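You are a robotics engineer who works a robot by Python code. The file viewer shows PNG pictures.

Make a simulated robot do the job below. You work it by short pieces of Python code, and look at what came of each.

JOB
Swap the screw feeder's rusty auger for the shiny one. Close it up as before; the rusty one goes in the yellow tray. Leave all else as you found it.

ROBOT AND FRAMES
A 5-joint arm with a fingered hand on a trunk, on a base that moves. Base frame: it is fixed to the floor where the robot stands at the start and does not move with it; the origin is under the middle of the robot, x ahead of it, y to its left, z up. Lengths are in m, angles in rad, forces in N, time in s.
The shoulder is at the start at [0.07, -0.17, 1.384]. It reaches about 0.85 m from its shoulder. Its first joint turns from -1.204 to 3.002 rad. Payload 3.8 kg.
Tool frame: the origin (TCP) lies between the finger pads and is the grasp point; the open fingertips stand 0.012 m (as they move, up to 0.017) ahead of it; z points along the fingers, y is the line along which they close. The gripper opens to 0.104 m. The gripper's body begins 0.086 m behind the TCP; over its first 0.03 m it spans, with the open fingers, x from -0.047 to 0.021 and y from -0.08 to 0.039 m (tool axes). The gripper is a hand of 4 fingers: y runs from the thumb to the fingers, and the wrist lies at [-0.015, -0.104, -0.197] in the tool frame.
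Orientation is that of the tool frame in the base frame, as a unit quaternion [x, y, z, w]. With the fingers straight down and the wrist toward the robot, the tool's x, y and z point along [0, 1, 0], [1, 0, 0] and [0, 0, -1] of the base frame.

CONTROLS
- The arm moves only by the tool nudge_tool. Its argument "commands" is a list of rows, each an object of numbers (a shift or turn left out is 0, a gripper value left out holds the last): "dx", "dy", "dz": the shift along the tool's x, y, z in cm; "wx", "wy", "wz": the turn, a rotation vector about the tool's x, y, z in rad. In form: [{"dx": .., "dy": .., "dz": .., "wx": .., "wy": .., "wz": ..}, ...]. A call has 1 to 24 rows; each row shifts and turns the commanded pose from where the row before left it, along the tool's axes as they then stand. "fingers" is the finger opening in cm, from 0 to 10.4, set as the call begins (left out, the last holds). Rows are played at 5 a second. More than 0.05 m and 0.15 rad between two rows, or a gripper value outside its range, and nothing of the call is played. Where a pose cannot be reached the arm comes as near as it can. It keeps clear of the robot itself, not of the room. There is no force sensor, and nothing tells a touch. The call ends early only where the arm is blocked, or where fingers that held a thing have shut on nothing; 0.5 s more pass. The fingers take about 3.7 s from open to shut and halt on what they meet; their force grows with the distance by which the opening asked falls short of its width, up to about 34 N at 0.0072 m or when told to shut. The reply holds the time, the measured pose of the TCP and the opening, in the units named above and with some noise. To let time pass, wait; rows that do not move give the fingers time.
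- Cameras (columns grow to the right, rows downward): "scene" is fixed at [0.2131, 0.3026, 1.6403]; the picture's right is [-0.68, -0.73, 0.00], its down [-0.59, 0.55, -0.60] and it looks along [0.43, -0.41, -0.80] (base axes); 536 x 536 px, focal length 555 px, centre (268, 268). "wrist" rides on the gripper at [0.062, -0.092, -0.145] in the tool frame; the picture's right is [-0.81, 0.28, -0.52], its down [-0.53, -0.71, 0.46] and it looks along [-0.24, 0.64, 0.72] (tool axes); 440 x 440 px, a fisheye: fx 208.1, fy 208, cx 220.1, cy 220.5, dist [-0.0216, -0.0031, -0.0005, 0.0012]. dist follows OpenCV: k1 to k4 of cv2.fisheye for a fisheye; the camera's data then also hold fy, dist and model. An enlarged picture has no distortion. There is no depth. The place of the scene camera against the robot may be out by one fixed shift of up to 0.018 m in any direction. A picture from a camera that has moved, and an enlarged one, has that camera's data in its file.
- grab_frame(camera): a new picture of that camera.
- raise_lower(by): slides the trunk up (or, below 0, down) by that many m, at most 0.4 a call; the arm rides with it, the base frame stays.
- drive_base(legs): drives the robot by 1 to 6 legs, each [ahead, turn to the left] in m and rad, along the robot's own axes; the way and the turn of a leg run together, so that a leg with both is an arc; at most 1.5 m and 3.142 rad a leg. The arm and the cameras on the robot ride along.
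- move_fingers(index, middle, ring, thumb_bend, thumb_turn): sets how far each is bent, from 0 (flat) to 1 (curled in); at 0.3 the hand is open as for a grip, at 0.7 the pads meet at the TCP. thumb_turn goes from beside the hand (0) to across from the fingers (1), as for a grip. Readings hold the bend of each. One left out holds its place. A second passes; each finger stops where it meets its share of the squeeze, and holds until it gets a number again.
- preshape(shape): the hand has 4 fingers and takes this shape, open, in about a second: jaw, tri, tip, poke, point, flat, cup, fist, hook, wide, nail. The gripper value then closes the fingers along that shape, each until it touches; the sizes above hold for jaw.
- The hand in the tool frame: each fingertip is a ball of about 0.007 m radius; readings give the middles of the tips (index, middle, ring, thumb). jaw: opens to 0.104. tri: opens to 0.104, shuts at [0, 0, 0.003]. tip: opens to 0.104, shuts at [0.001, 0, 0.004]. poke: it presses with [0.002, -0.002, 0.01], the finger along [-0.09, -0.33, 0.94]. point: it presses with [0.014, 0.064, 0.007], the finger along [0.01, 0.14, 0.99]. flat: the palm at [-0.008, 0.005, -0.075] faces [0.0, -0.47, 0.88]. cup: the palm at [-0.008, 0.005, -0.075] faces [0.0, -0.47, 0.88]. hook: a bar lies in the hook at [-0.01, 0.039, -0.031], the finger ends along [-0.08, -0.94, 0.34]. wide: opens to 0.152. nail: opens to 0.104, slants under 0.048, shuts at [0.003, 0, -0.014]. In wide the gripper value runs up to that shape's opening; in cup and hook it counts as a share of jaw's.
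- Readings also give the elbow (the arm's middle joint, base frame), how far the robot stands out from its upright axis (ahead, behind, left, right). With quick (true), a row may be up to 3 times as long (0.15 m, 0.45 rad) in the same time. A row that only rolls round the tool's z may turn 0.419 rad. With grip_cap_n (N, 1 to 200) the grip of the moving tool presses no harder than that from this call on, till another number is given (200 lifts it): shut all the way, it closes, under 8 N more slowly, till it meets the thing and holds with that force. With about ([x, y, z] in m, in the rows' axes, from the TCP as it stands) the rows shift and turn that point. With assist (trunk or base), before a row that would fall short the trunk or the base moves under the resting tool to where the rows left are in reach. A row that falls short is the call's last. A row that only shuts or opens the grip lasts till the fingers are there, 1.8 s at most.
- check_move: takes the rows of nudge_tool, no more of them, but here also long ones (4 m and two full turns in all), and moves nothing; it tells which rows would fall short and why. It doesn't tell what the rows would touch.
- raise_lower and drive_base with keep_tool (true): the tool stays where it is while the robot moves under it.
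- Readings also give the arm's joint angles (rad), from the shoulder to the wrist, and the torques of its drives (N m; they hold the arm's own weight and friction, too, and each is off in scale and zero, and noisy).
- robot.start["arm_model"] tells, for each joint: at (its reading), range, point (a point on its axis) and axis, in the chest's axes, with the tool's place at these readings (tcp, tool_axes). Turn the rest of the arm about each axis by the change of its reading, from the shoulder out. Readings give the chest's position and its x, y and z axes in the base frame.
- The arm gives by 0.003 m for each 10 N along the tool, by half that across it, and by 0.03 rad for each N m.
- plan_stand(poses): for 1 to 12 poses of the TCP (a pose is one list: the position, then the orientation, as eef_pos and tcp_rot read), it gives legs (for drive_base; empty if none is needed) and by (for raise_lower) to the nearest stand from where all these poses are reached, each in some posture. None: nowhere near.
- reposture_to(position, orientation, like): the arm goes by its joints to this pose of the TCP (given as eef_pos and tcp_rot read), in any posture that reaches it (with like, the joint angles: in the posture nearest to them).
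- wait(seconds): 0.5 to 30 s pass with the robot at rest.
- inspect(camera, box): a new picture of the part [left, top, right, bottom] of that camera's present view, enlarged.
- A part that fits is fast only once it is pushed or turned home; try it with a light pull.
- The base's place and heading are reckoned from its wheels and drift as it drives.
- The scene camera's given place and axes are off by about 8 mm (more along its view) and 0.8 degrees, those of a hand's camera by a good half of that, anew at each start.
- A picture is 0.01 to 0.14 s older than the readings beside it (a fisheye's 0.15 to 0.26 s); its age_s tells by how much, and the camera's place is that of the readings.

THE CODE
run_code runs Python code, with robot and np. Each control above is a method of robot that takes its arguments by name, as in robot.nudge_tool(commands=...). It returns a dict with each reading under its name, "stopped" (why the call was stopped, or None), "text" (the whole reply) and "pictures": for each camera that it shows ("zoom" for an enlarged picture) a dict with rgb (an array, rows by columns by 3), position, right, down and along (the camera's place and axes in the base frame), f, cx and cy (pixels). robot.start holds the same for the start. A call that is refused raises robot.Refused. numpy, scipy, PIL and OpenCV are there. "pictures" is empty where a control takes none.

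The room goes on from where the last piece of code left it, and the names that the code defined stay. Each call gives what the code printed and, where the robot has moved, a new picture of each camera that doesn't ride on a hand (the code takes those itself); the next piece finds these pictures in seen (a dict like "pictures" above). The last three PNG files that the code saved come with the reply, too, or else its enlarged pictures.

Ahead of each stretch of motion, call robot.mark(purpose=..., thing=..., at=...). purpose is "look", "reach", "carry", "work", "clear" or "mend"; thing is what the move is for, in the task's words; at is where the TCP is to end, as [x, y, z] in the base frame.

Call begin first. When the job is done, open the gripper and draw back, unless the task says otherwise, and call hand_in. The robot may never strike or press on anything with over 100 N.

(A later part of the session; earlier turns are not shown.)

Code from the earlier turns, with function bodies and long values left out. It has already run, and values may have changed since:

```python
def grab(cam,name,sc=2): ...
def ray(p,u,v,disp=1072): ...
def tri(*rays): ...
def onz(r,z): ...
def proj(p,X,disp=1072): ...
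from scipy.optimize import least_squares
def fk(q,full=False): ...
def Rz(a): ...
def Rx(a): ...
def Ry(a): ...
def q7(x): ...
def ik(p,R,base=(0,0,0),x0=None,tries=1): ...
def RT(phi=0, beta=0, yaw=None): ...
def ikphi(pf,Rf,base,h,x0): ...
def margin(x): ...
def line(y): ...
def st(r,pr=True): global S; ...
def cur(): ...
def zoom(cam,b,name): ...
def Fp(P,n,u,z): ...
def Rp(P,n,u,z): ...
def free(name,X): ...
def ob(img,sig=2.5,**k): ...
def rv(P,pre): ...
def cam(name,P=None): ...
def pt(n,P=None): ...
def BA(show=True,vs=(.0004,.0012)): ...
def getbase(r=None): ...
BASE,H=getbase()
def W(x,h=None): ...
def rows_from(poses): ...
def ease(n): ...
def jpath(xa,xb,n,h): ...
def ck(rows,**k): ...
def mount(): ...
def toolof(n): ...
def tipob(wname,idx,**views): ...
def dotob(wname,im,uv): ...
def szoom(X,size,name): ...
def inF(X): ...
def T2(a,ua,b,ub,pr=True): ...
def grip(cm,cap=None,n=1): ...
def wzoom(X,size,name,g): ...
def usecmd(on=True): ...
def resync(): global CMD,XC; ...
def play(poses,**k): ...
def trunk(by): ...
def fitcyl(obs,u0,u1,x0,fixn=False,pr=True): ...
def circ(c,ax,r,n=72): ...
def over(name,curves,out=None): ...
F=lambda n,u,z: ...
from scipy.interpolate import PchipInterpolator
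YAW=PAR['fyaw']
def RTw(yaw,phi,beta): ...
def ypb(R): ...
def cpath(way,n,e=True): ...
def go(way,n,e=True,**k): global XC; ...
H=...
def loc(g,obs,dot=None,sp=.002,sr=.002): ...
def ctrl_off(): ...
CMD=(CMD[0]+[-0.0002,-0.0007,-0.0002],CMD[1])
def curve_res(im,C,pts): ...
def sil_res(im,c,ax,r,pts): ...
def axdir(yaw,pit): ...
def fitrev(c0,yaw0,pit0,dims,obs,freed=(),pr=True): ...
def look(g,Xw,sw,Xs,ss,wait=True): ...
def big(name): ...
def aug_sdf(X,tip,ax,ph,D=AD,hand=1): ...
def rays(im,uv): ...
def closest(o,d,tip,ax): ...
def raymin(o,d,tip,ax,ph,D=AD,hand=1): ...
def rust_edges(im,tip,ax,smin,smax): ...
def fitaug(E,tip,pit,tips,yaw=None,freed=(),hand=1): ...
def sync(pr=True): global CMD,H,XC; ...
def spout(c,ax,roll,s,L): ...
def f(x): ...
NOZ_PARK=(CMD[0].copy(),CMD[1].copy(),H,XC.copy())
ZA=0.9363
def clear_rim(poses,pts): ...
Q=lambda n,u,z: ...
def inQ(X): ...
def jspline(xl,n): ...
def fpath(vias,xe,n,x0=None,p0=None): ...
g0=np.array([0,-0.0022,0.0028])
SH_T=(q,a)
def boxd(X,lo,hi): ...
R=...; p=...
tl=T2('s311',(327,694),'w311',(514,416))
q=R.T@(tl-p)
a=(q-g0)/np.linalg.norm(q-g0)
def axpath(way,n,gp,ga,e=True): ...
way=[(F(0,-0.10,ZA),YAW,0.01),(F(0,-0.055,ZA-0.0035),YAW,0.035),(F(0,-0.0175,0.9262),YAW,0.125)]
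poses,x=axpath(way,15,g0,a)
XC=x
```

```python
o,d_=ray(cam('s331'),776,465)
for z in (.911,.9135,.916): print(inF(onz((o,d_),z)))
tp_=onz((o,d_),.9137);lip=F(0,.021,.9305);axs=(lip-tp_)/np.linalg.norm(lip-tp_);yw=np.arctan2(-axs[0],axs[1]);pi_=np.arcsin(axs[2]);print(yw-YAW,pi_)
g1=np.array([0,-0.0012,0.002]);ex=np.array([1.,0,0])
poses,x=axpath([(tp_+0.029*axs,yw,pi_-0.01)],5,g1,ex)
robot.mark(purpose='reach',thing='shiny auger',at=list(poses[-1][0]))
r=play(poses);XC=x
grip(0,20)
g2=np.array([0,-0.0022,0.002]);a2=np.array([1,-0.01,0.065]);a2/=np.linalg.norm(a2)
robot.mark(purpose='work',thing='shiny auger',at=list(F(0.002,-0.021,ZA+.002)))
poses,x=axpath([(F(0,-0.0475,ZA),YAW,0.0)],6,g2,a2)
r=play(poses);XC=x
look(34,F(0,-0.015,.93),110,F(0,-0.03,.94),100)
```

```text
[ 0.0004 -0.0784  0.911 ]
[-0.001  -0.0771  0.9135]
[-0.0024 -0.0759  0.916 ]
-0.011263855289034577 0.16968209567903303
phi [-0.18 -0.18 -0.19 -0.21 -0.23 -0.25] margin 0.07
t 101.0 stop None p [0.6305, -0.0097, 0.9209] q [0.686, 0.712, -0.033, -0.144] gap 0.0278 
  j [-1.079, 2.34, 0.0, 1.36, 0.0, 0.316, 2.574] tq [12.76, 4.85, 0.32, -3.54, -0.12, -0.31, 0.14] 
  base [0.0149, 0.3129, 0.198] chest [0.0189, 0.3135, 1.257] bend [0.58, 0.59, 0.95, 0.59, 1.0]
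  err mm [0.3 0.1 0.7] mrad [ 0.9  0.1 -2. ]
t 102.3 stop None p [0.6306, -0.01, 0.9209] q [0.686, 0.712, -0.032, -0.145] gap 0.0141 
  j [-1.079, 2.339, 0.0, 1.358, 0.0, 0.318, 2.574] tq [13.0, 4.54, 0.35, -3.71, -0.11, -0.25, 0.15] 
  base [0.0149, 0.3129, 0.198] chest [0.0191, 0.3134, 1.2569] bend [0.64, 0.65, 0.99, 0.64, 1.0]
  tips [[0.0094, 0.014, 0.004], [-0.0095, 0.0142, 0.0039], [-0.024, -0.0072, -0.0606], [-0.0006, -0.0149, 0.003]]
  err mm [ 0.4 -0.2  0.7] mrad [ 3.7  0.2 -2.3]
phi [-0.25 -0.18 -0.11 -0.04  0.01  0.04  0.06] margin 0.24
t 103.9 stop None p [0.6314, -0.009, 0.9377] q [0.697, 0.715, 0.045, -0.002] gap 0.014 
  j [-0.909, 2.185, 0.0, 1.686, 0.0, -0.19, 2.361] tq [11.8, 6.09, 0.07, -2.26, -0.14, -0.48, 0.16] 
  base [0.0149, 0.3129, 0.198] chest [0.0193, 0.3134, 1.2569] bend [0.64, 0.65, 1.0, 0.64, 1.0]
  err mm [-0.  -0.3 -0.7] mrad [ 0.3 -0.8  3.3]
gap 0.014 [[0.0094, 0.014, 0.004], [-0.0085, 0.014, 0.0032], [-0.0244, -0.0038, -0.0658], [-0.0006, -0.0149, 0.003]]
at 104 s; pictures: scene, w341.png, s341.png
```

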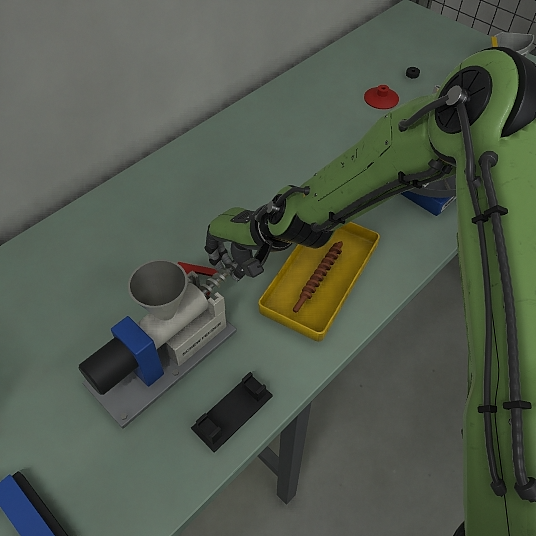

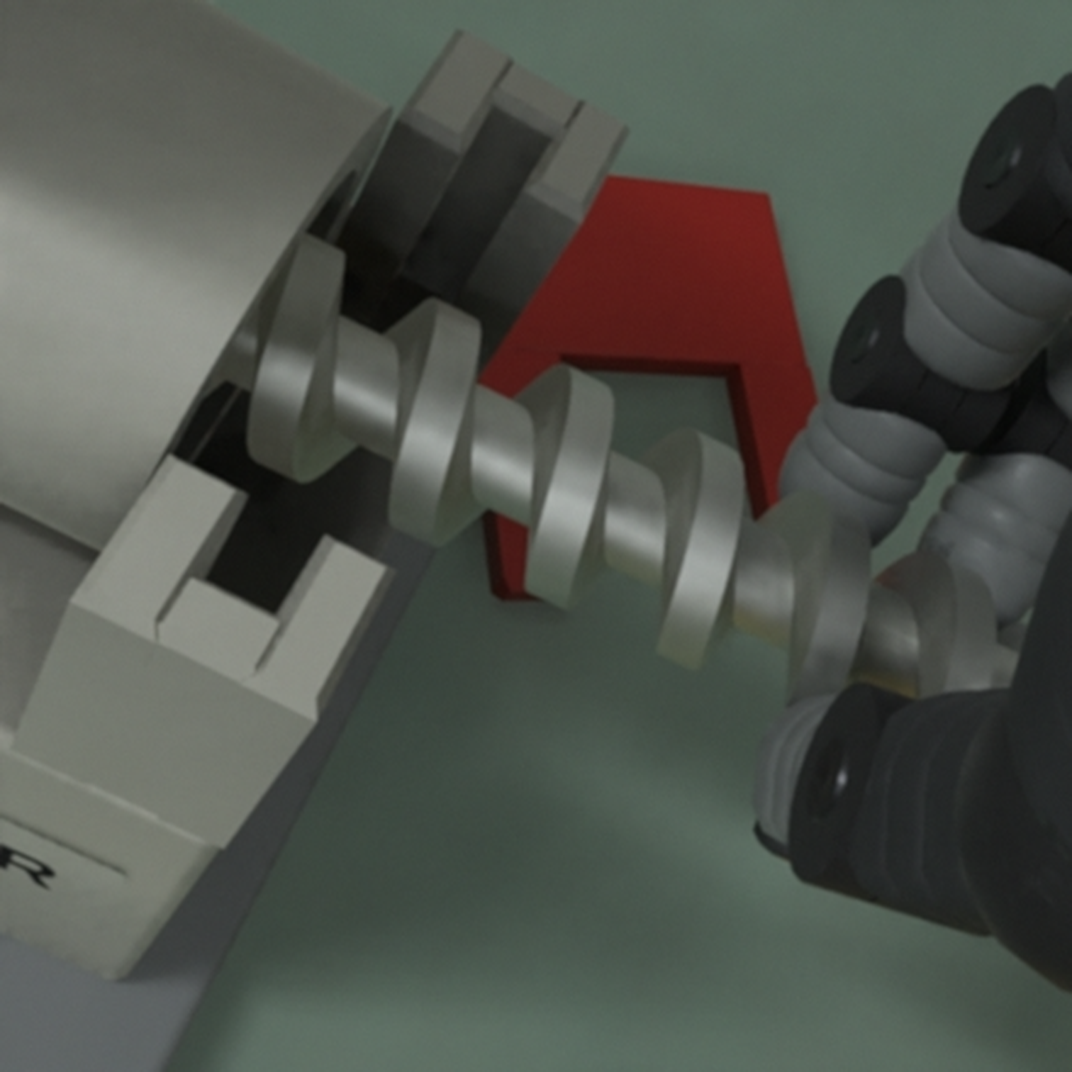

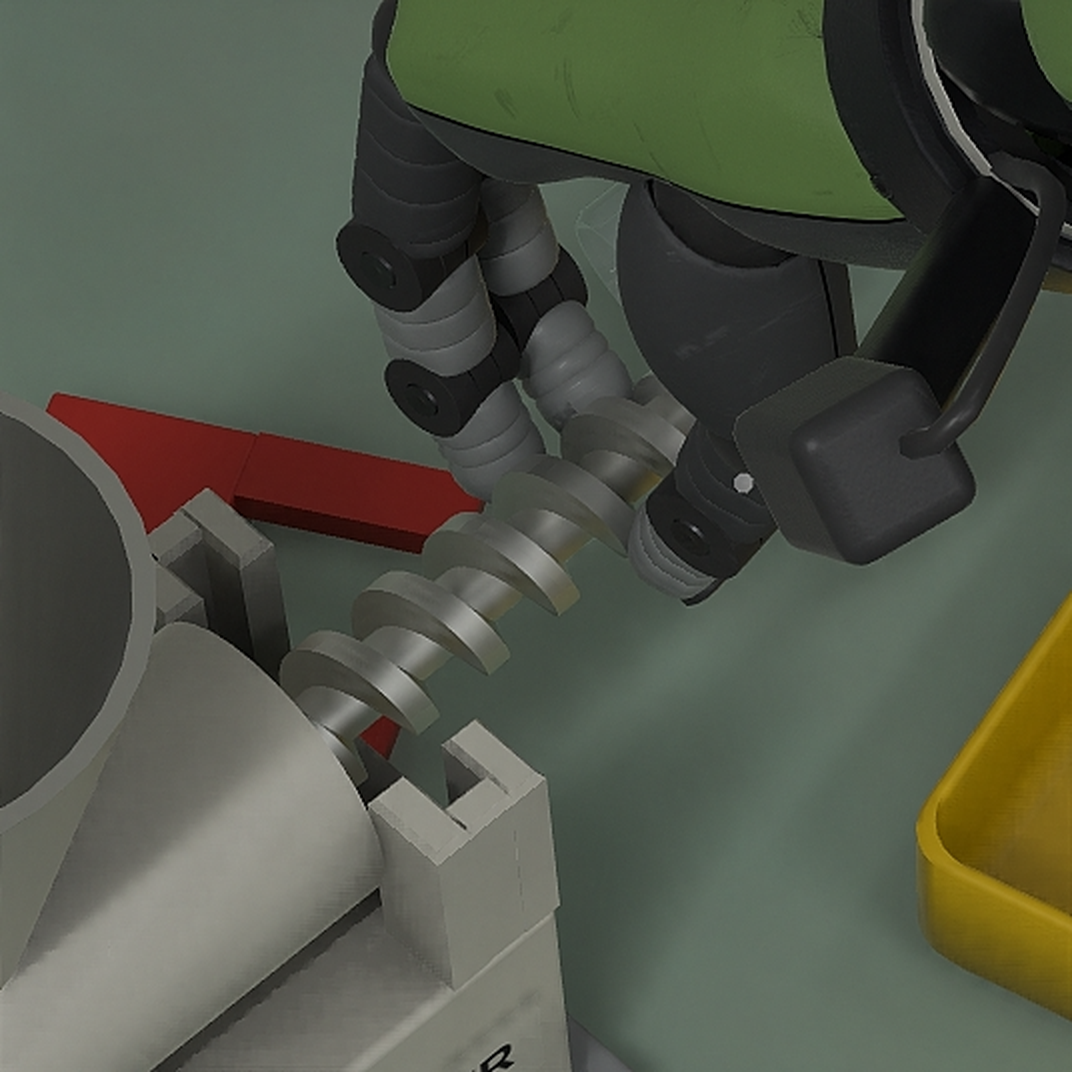

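```python
import inspect as _i
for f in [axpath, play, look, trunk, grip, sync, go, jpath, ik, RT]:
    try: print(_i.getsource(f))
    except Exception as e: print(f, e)
print(CMD, XC, H, BASE)
print(g2,a2)
print(S.keys())
```

```text
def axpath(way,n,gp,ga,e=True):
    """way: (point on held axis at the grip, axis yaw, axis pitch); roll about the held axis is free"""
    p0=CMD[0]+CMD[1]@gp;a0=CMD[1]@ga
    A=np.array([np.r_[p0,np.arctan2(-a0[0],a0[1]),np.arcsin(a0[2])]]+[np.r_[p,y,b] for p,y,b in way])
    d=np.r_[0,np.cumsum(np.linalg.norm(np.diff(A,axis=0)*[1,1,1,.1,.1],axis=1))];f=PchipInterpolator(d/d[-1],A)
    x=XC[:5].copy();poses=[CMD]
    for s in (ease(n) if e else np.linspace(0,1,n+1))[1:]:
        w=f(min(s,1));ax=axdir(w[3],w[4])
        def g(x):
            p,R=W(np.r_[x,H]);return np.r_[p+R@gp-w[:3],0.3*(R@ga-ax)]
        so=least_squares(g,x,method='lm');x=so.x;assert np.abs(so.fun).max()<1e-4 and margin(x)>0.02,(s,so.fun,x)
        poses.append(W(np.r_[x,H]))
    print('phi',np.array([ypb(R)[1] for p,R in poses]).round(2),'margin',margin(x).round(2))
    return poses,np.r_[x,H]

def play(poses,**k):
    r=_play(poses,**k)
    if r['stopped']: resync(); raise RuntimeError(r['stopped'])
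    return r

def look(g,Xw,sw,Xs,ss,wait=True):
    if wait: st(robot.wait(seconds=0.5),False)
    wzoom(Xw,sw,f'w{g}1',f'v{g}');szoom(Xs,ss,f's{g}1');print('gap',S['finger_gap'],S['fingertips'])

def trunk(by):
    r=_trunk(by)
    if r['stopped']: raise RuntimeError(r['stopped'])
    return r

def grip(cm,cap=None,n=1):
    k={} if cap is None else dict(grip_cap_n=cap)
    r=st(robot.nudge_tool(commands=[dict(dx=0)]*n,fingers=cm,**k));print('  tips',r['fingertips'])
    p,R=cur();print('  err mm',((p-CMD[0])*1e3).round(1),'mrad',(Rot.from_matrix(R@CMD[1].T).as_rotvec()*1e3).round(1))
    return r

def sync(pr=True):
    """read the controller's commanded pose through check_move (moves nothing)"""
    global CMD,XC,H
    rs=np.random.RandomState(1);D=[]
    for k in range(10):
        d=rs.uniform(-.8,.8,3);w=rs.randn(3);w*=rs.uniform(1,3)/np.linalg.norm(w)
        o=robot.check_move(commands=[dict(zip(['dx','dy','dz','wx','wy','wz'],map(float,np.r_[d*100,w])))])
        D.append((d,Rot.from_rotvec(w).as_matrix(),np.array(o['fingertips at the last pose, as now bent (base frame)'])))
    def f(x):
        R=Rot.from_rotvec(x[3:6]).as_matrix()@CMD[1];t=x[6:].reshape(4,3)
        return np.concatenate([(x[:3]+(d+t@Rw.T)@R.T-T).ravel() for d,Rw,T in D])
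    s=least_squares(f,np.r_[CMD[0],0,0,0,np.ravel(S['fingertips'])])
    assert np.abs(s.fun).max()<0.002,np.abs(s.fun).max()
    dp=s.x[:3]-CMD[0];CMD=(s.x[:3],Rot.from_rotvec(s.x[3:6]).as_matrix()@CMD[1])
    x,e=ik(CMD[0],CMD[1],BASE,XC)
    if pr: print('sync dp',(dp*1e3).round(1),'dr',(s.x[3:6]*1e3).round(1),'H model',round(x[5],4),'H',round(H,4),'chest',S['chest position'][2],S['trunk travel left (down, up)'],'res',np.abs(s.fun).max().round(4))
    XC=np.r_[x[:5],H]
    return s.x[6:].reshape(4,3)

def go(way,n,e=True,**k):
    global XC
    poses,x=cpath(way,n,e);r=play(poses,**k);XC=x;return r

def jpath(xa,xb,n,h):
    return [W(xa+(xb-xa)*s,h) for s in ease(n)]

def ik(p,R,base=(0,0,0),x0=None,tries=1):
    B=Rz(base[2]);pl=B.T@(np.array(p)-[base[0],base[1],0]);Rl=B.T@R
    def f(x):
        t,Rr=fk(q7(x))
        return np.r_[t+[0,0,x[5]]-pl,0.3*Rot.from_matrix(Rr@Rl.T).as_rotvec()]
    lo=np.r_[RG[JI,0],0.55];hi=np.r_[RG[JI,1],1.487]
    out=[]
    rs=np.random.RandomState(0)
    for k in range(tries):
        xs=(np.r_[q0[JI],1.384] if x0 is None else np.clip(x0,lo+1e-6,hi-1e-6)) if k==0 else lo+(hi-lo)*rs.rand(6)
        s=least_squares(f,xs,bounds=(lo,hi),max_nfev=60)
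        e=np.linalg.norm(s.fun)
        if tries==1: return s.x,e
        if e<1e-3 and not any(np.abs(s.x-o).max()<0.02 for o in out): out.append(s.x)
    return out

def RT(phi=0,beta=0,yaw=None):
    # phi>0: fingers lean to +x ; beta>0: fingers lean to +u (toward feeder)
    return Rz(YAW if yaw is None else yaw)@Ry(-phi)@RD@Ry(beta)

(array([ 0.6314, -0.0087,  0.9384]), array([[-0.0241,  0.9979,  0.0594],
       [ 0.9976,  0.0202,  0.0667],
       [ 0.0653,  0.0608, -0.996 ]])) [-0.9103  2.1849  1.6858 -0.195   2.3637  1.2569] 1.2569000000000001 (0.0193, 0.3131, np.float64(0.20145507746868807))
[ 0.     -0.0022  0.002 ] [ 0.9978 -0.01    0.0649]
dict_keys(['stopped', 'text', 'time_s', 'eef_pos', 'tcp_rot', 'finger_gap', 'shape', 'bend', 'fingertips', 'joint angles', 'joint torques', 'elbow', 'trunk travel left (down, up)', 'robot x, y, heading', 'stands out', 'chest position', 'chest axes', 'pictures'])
at 104 s; pictures: none, as the robot has not moved
```

```python
robot.mark(purpose='work',thing='shiny auger',at=[float(v) for v in F(0,-0.0205,ZA)])
print(S['joint torques'])
poses,x=axpath([(F(0,-0.0225,ZA),YAW,0)],12,g2,a2)
r=play(poses); XC=x
print(S['joint torques'])
p,R=cur();print('err',((p-CMD[0])*1e3).round(1))
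look(35,F(0,-0.01,ZA),0.12,F(0,-0.01,ZA),0.12)
print(S['joint torques'])
```

```text
[11.11, 6.76, 0.37, -2.4, -0.14, -0.54, 0.21]
phi [0.06 0.06 0.06 0.06 0.06 0.06 0.06 0.05 0.05 0.05 0.05 0.05 0.05] margin 0.23
t 107.0 stop None p [0.6314, 0.0159, 0.9381] q [0.698, 0.715, 0.04, -0.009] gap 0.0136 
  j [-0.929, 2.26, 0.0, 1.726, 0.0, -0.234, 2.438] tq [11.81, 5.98, 0.19, -2.46, -0.08, -0.75, 0.19] 
  base [0.0149, 0.3129, 0.198] chest [0.0192, 0.3133, 1.2569] bend [0.65, 0.65, 1.0, 0.64, 1.0]
  err mm [ 0.7 -0.4 -0.3] mrad [3.3 6.1 2.5]
[11.81, 5.98, 0.19, -2.46, -0.08, -0.75, 0.19]
err [ 0.7 -0.4 -0.3]
Traceback (most recent call last):
  File "code29", line 4, in wzoom
    _wz(X,size,name,g);VC[g]=(CMD[0].copy(),CMD[1].copy())
    ~~~^^^^^^^^^^^^^^^
  File "code24", line 18, in wzoom
    zoom('wrist',[u-size/2,v-size/2,u+size/2,v+size/2],name);VG[name]=g
    ~~~~^^^^^^^^^^^^^^^^^^^^^^^^^^^^^^^^^^^^^^^^^^^^^^^^^^^^
  File "code14", line 6, in zoom
    p=_zoom(cam,[int(round(v)) for v in b],name);POSE[name]=dict(LOG[-1]);return p
  File "code2", line 2, in zoom
    r=robot.inspect(camera=cam,box=b)
Refused: the box must be [left, top, right, bottom]
at 108 s; pictures: scene
```

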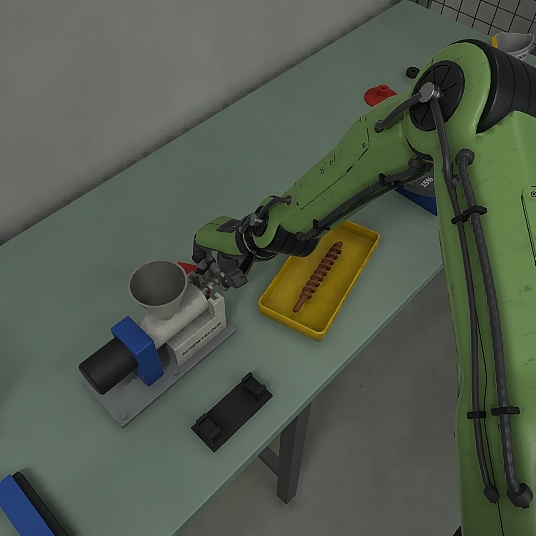

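```python
look(35,F(0,-0.02,ZA),130,F(0,-0.02,ZA),90,wait=False)
```

```text
gap 0.0136 [[0.0094, 0.014, 0.004], [-0.0086, 0.0146, 0.0035], [-0.0244, -0.0038, -0.0658], [-0.0006, -0.0149, 0.003]]
at 108 s; pictures: w351.png, s351.png
```

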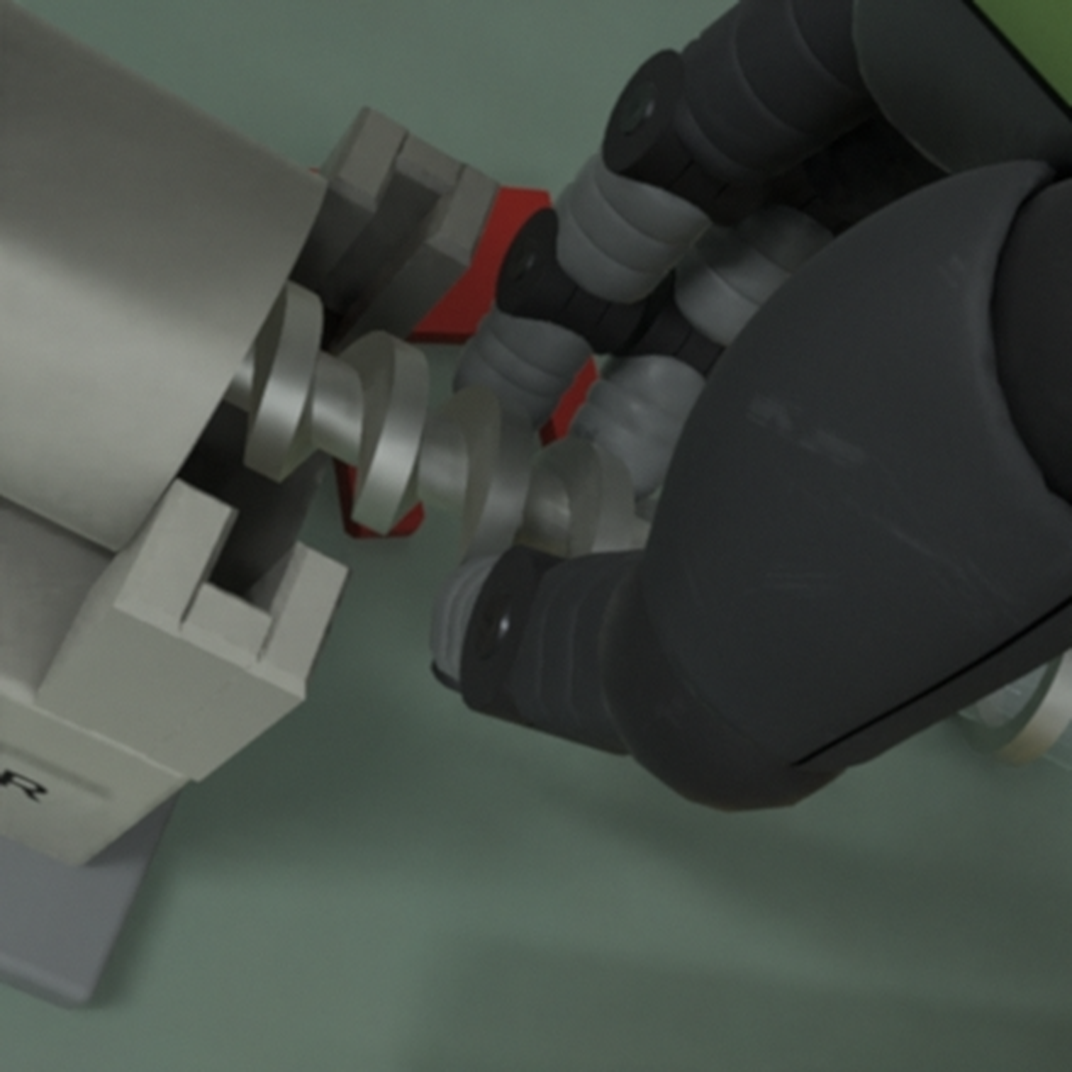

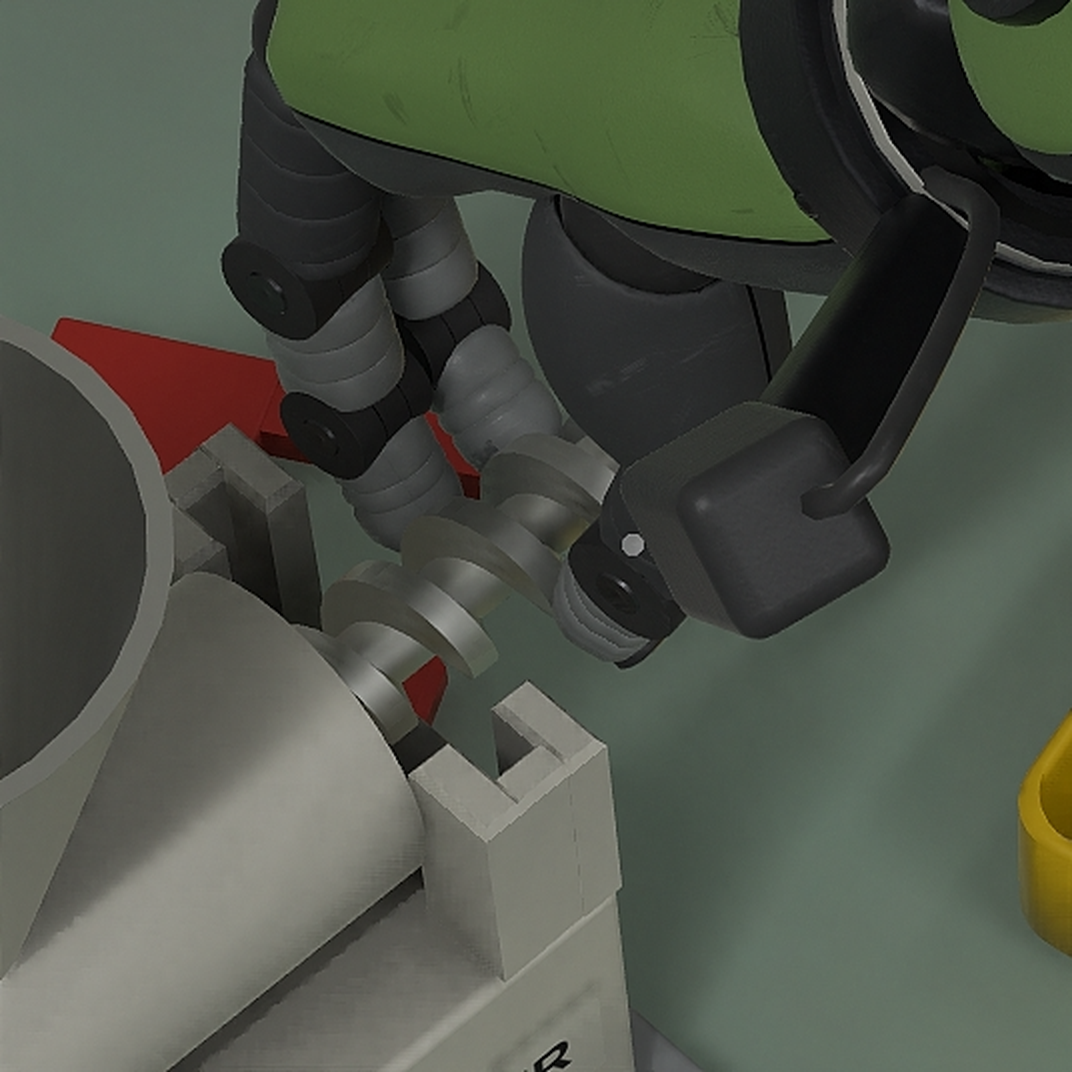

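```python
from PIL import Image
import os
print(os.getcwd())
a=Image.open('s341.png');b=Image.open('w341.png');c=Image.open('s72.png')
a.save('t1.png');b.save('t2.png');c.save('t3.png')
```

```text
/workdir/runs/start0
at 108 s; pictures: t1.png, t2.png, t3.png
```

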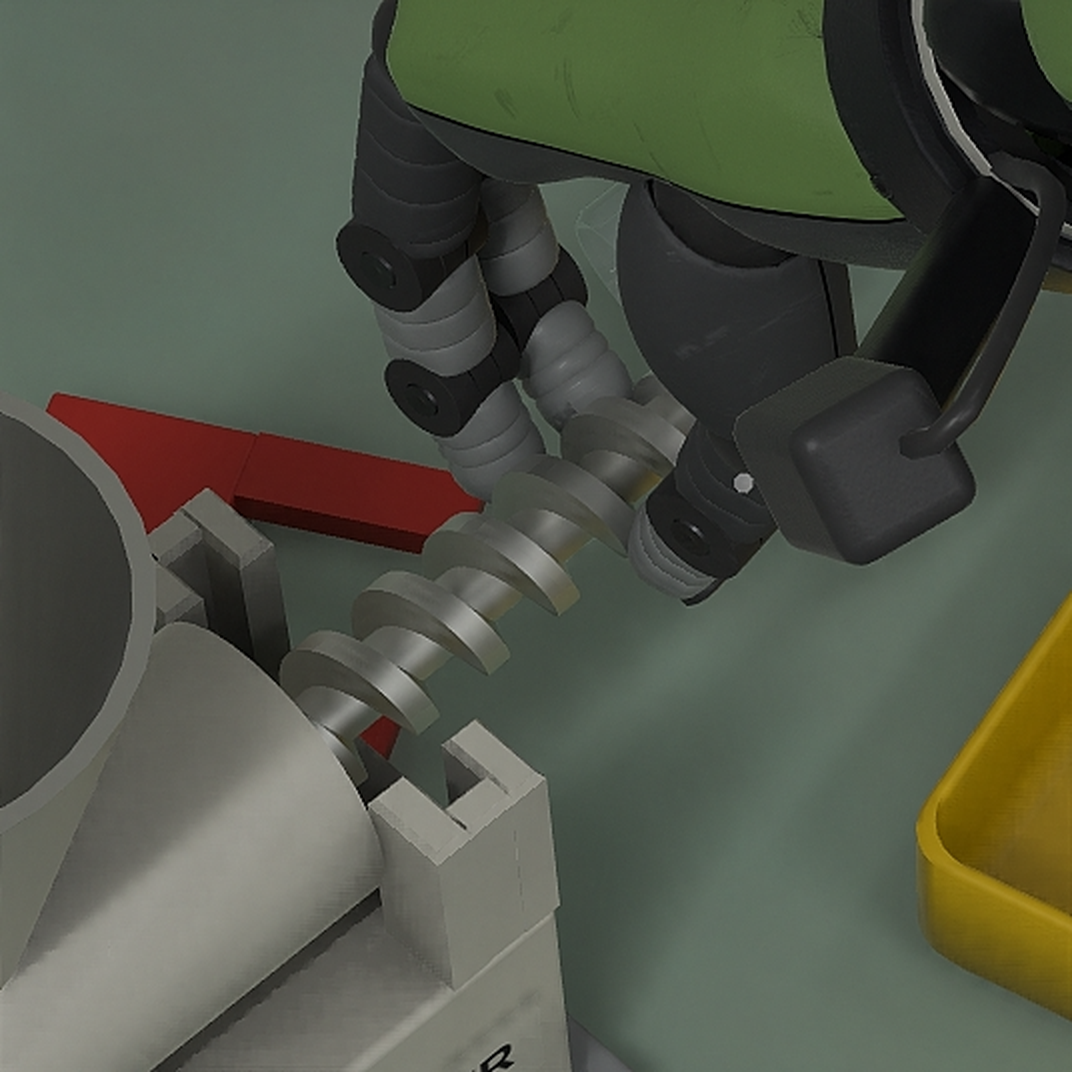

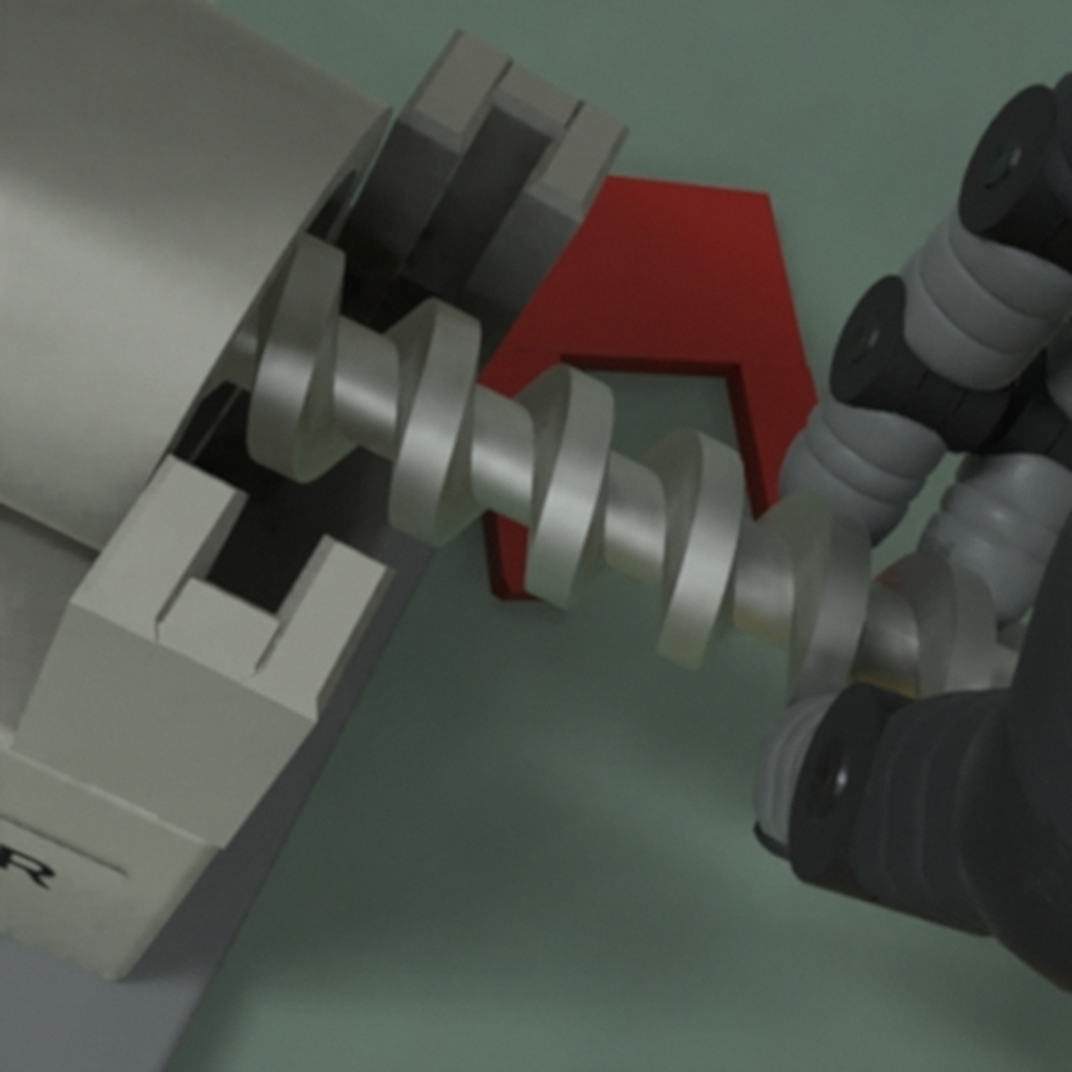

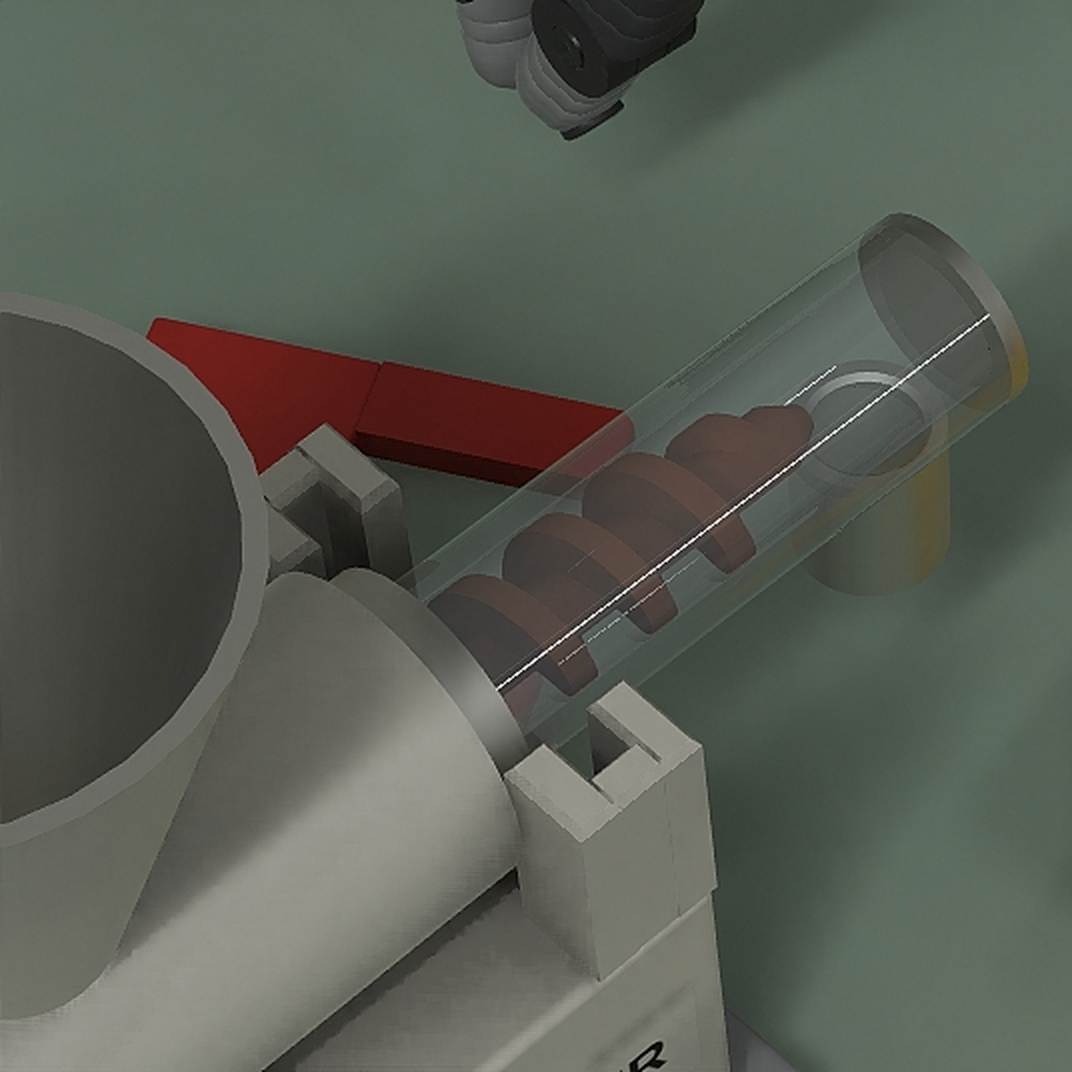

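```python
poses,x=axpath([(F(0,-0.0192,ZA),YAW,0)],3,g2,a2)
r=play(poses); XC=x
look(36,F(0,-0.02,ZA),130,F(0,-0.02,ZA),90)
print(S['joint torques']);p,R=cur();print('err',((p-CMD[0])*1e3).round(1))
```

```text
phi [0.05 0.05 0.05 0.05] margin 0.22
t 108.4 stop None p [0.6306, 0.0187, 0.9375] q [0.698, 0.715, 0.039, -0.009] gap 0.0136 
  j [-0.93, 2.267, 0.0, 1.733, 0.0, -0.243, 2.447] tq [11.83, 5.85, 0.17, -1.92, -0.06, -0.38, 0.19] 
  base [0.0149, 0.3129, 0.198] chest [0.0193, 0.3129, 1.2569] bend [0.65, 0.65, 1.0, 0.64, 1.0]
  err mm [ 0.  -0.9 -0.9] mrad [1.9 6.1 2.5]
gap 0.0136 [[0.0094, 0.014, 0.004], [-0.0086, 0.0146, 0.0035], [-0.0244, -0.0038, -0.0658], [-0.0006, -0.0149, 0.003]]
[12.42, 6.45, 0.44, -1.95, -0.1, -0.27, 0.26]
err [ 0.3 -0.8 -0.6]
at 109 s; pictures: scene, w361.png, s361.png
```

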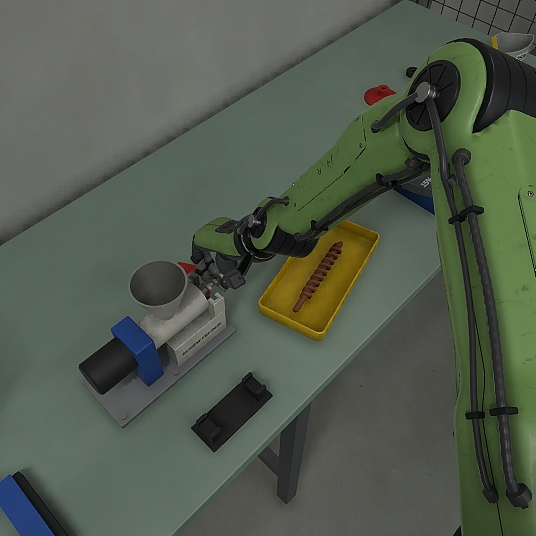

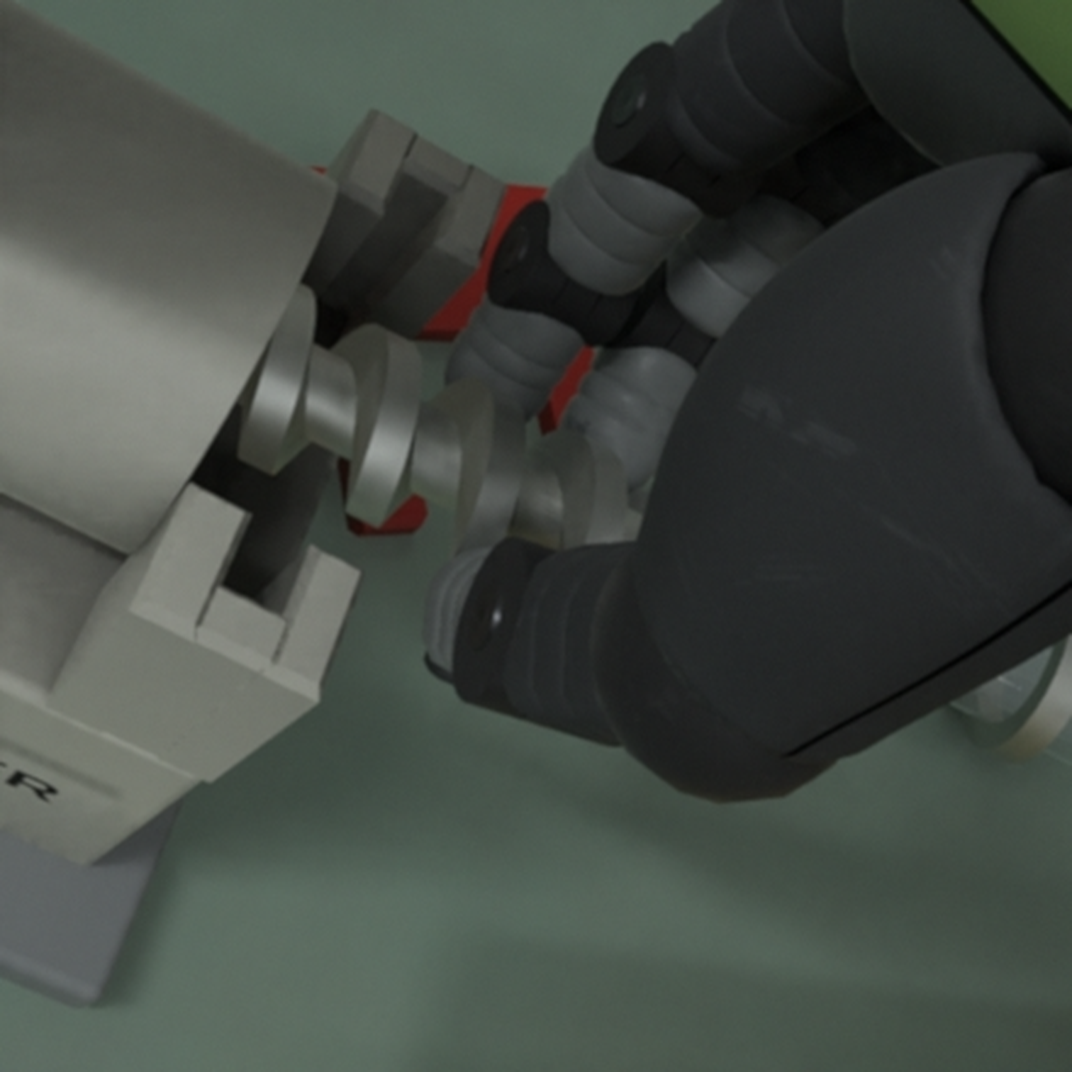

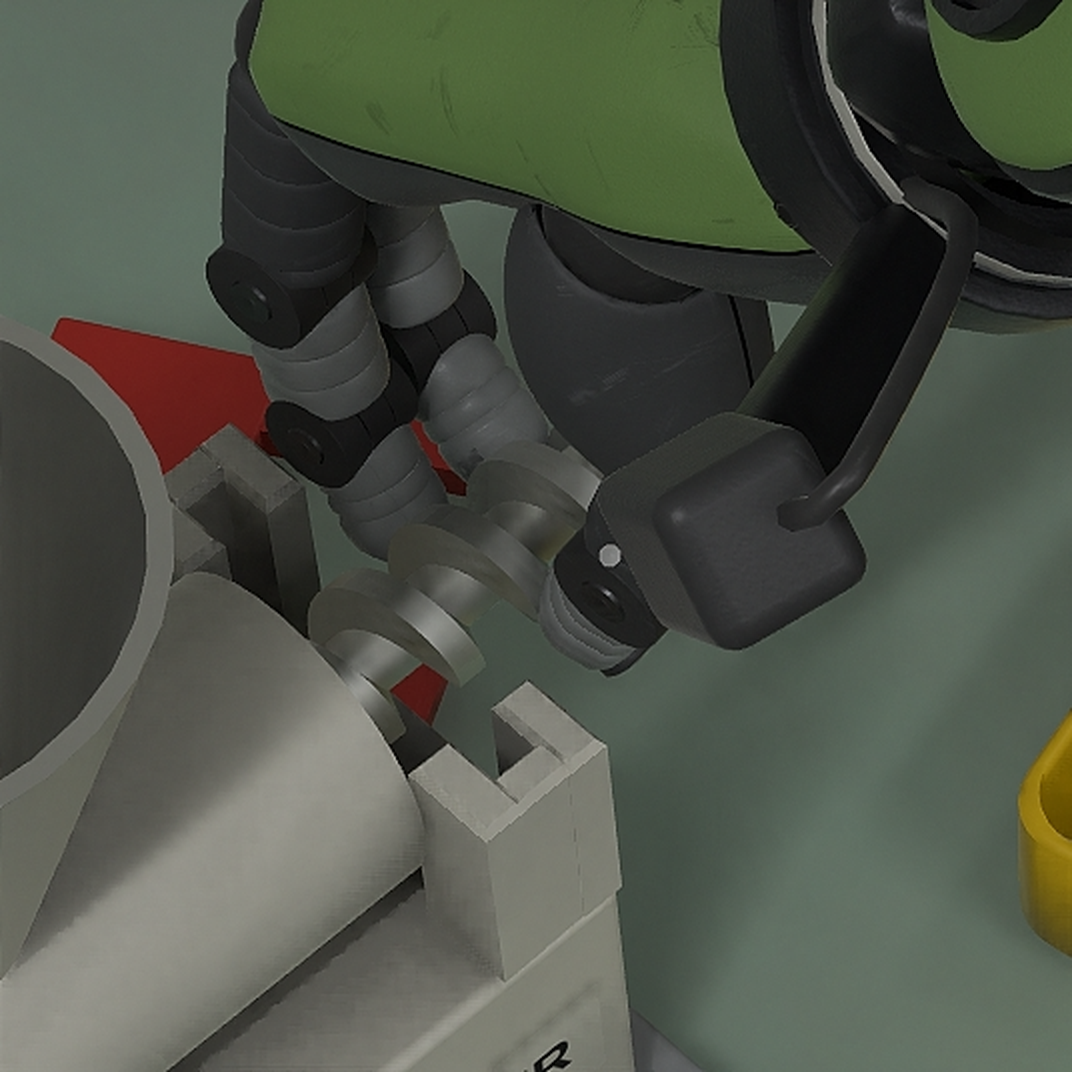

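```python
xa,e=ikphi(F(0.002,-0.065,0.942),lambda q:RTw(YAW,q,0.03),BASE,H,np.r_[XC[:5],0.05]);print(xa,e)
ps=jspline([XC,xa,NOZ_PARK[3]],12)
for p,R in ps: print((inF(p)*1e3).round(0),np.round(ypb(R),2),(inF(p+R@[0,-.033,.003])*1e3).round(0),(inF(p+R@[0.009,.033,.003])*1e3).round(0))
print(ck(rows_from(ps)))
robot.mark(purpose='clear',thing='shiny auger',at=[float(v) for v in F(0.002,-0.065,0.942)])
grip(4.8)
look(37,F(0,-0.02,ZA),130,F(0,-0.02,ZA),90,wait=False)
```

```text
[-0.8802  2.1237  1.6915 -0.2298  2.2698  0.1063] 1.560937637376858e-16
[  2. -19. 938.] [0.02 0.05 0.07] [-31. -19. 934.] [ 35. -11. 938.]
[  1. -28. 940.] [0.02 0.06 0.06] [-31. -28. 935.] [ 35. -19. 939.]
[  0. -42. 940.] [0.03 0.08 0.05] [-32. -42. 935.] [ 33. -33. 941.]
[ -0. -58. 941.] [0.03 0.1  0.04] [-33. -58. 935.] [ 33. -49. 941.]
[  4. -69. 943.] [0.03 0.11 0.03] [-28. -68. 937.] [ 38. -60. 944.]
[ 12. -81. 946.] [0.02 0.12 0.01] [-21. -81. 939.] [ 45. -72. 947.]
[ 20. -98. 949.] [ 0.01  0.12 -0.  ] [-13. -97. 942.] [ 53. -90. 950.]
[  28. -119.  951.] [-0.01  0.13 -0.03] [  -4. -118.  944.] [  62. -111.  952.]
[  37. -141.  953.] [-0.02  0.12 -0.06] [   5. -139.  946.] [  71. -134.  953.]
[  45. -162.  955.] [-0.03  0.12 -0.09] [  13. -160.  948.] [  79. -155.  955.]
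[  53. -179.  956.] [-0.04  0.11 -0.12] [  20. -178.  950.] [  86. -173.  956.]
[  59. -192.  958.] [-0.04  0.1  -0.15] [  26. -191.  952.] [  93. -186.  957.]
[  63. -200.  959.] [-0.04  0.1  -0.16] [  31. -198.  953.] [  97. -194.  958.]
every row is in reach
t 110.5 stop None p [0.6308, 0.0198, 0.9395] q [0.698, 0.715, 0.04, -0.008] gap 0.047 
  j [-0.929, 2.269, 0.0, 1.733, 0.0, -0.241, 2.449] tq [11.29, 5.34, 0.03, -2.07, -0.08, -0.59, 0.13] 
  base [0.0149, 0.3129, 0.198] chest [0.019, 0.3134, 1.257] bend [0.51, 0.52, 0.95, 0.52, 1.0]
  tips [[0.0088, 0.0304, 0.0034], [-0.0092, 0.0317, 0.0044], [-0.0248, -0.0066, -0.0559], [0.0003, -0.0325, 0.0029]]
  err mm [0.2 0.2 1.1] mrad [1.9 3.3 2.4]
gap 0.047 [[0.0088, 0.0304, 0.0034], [-0.0092, 0.0317, 0.0044], [-0.0248, -0.0066, -0.0559], [0.0003, -0.0325, 0.0029]]
at 111 s; pictures: scene, w371.png, s371.png
```

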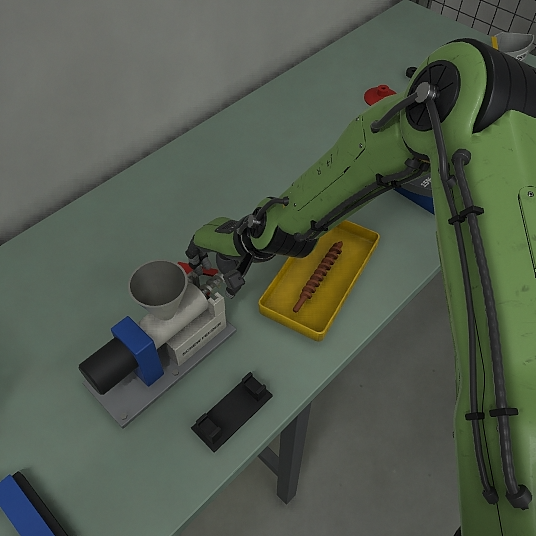

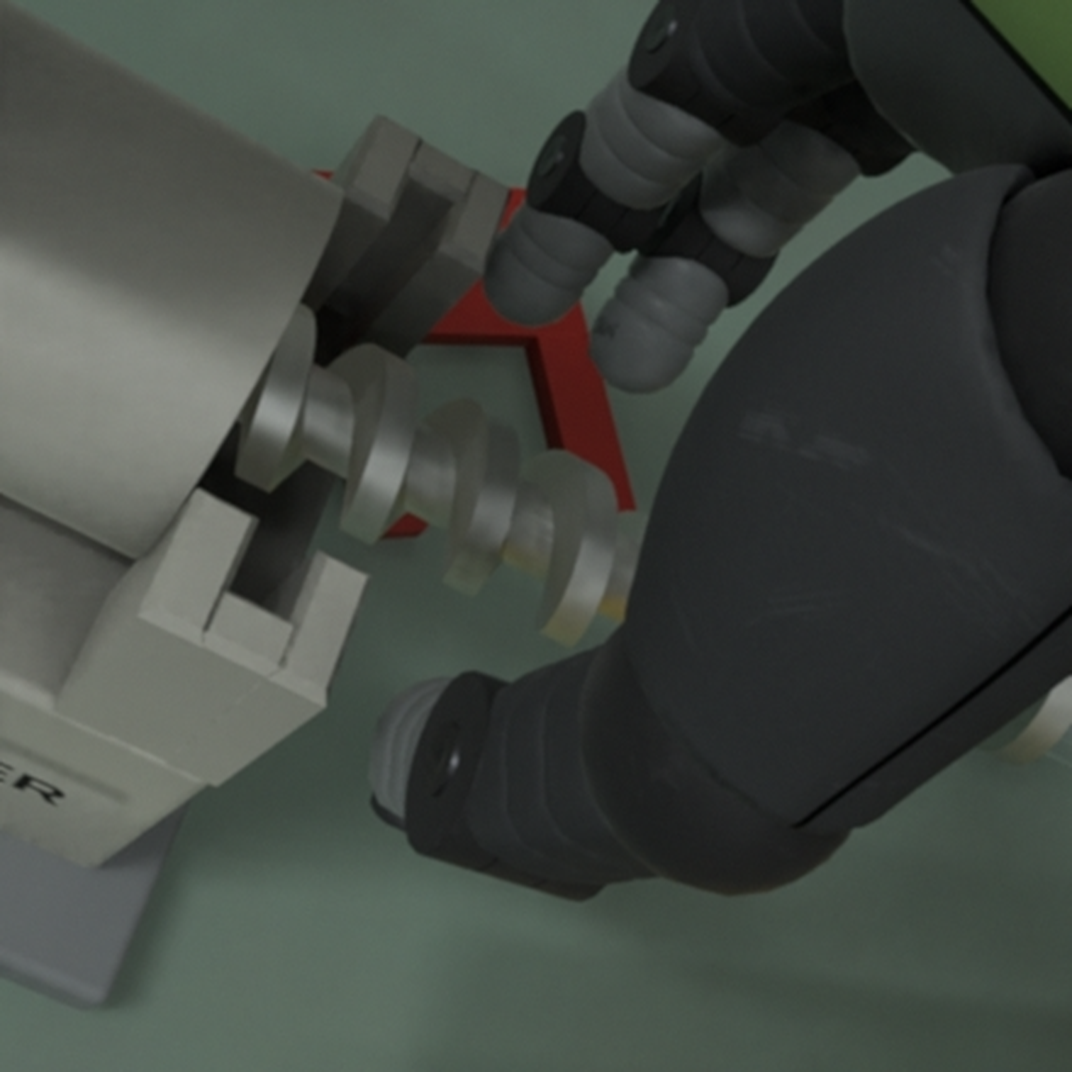

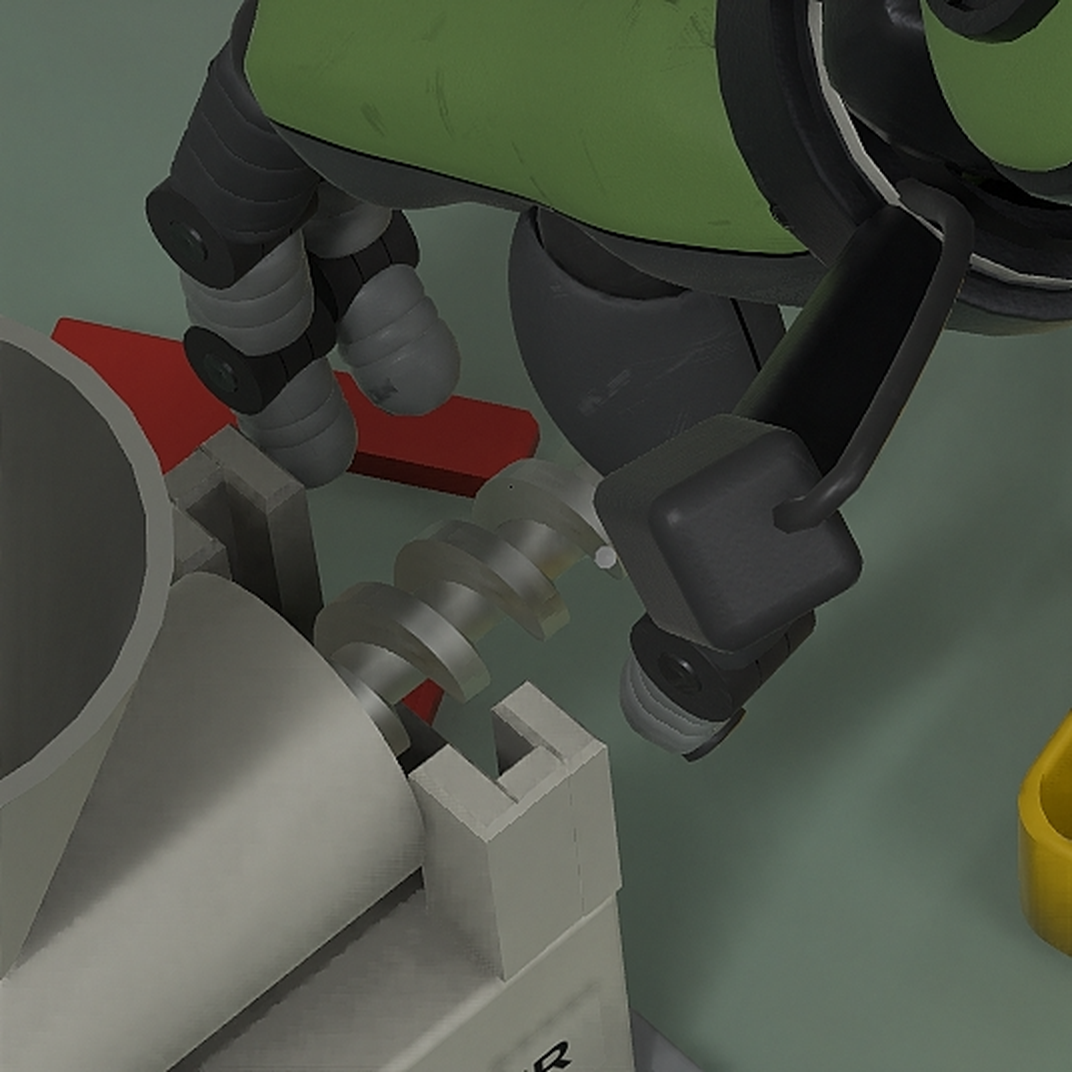

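```python
robot.mark(purpose='reach',thing='nozzle',at=[float(v) for v in NOZ_PARK[0]])
ps[0]=CMD
r=play(ps);XC=np.r_[NOZ_PARK[3][:5],H]
st(robot.wait(seconds=0.5),False)
zoom('scene',[165,235,255,325],'s382')
wzoom(NOZ_PARK[0]+[0,0.05,-0.01],130,'w381','v38')
wzoom(F(0,-0.01,ZA),110,'w382','v38')
```

```text
t 113.3 stop None p [0.6967, -0.1589, 0.9593] q [0.721, 0.687, -0.023, 0.088] gap 0.0471 
  j [-1.084, 2.215, 0.0, 1.161, 0.0, 0.049, 2.337] tq [11.46, 5.82, 0.56, -4.29, -0.1, -0.71, 0.18] 
  base [0.0149, 0.3129, 0.198] chest [0.0193, 0.3135, 1.257] bend [0.51, 0.51, 0.95, 0.52, 1.0]
  err mm [-0.6  0.2  0.3] mrad [ 8.   2.7 -0.3]
at 114 s; pictures: scene, s382.png, w381.png, w382.png
```

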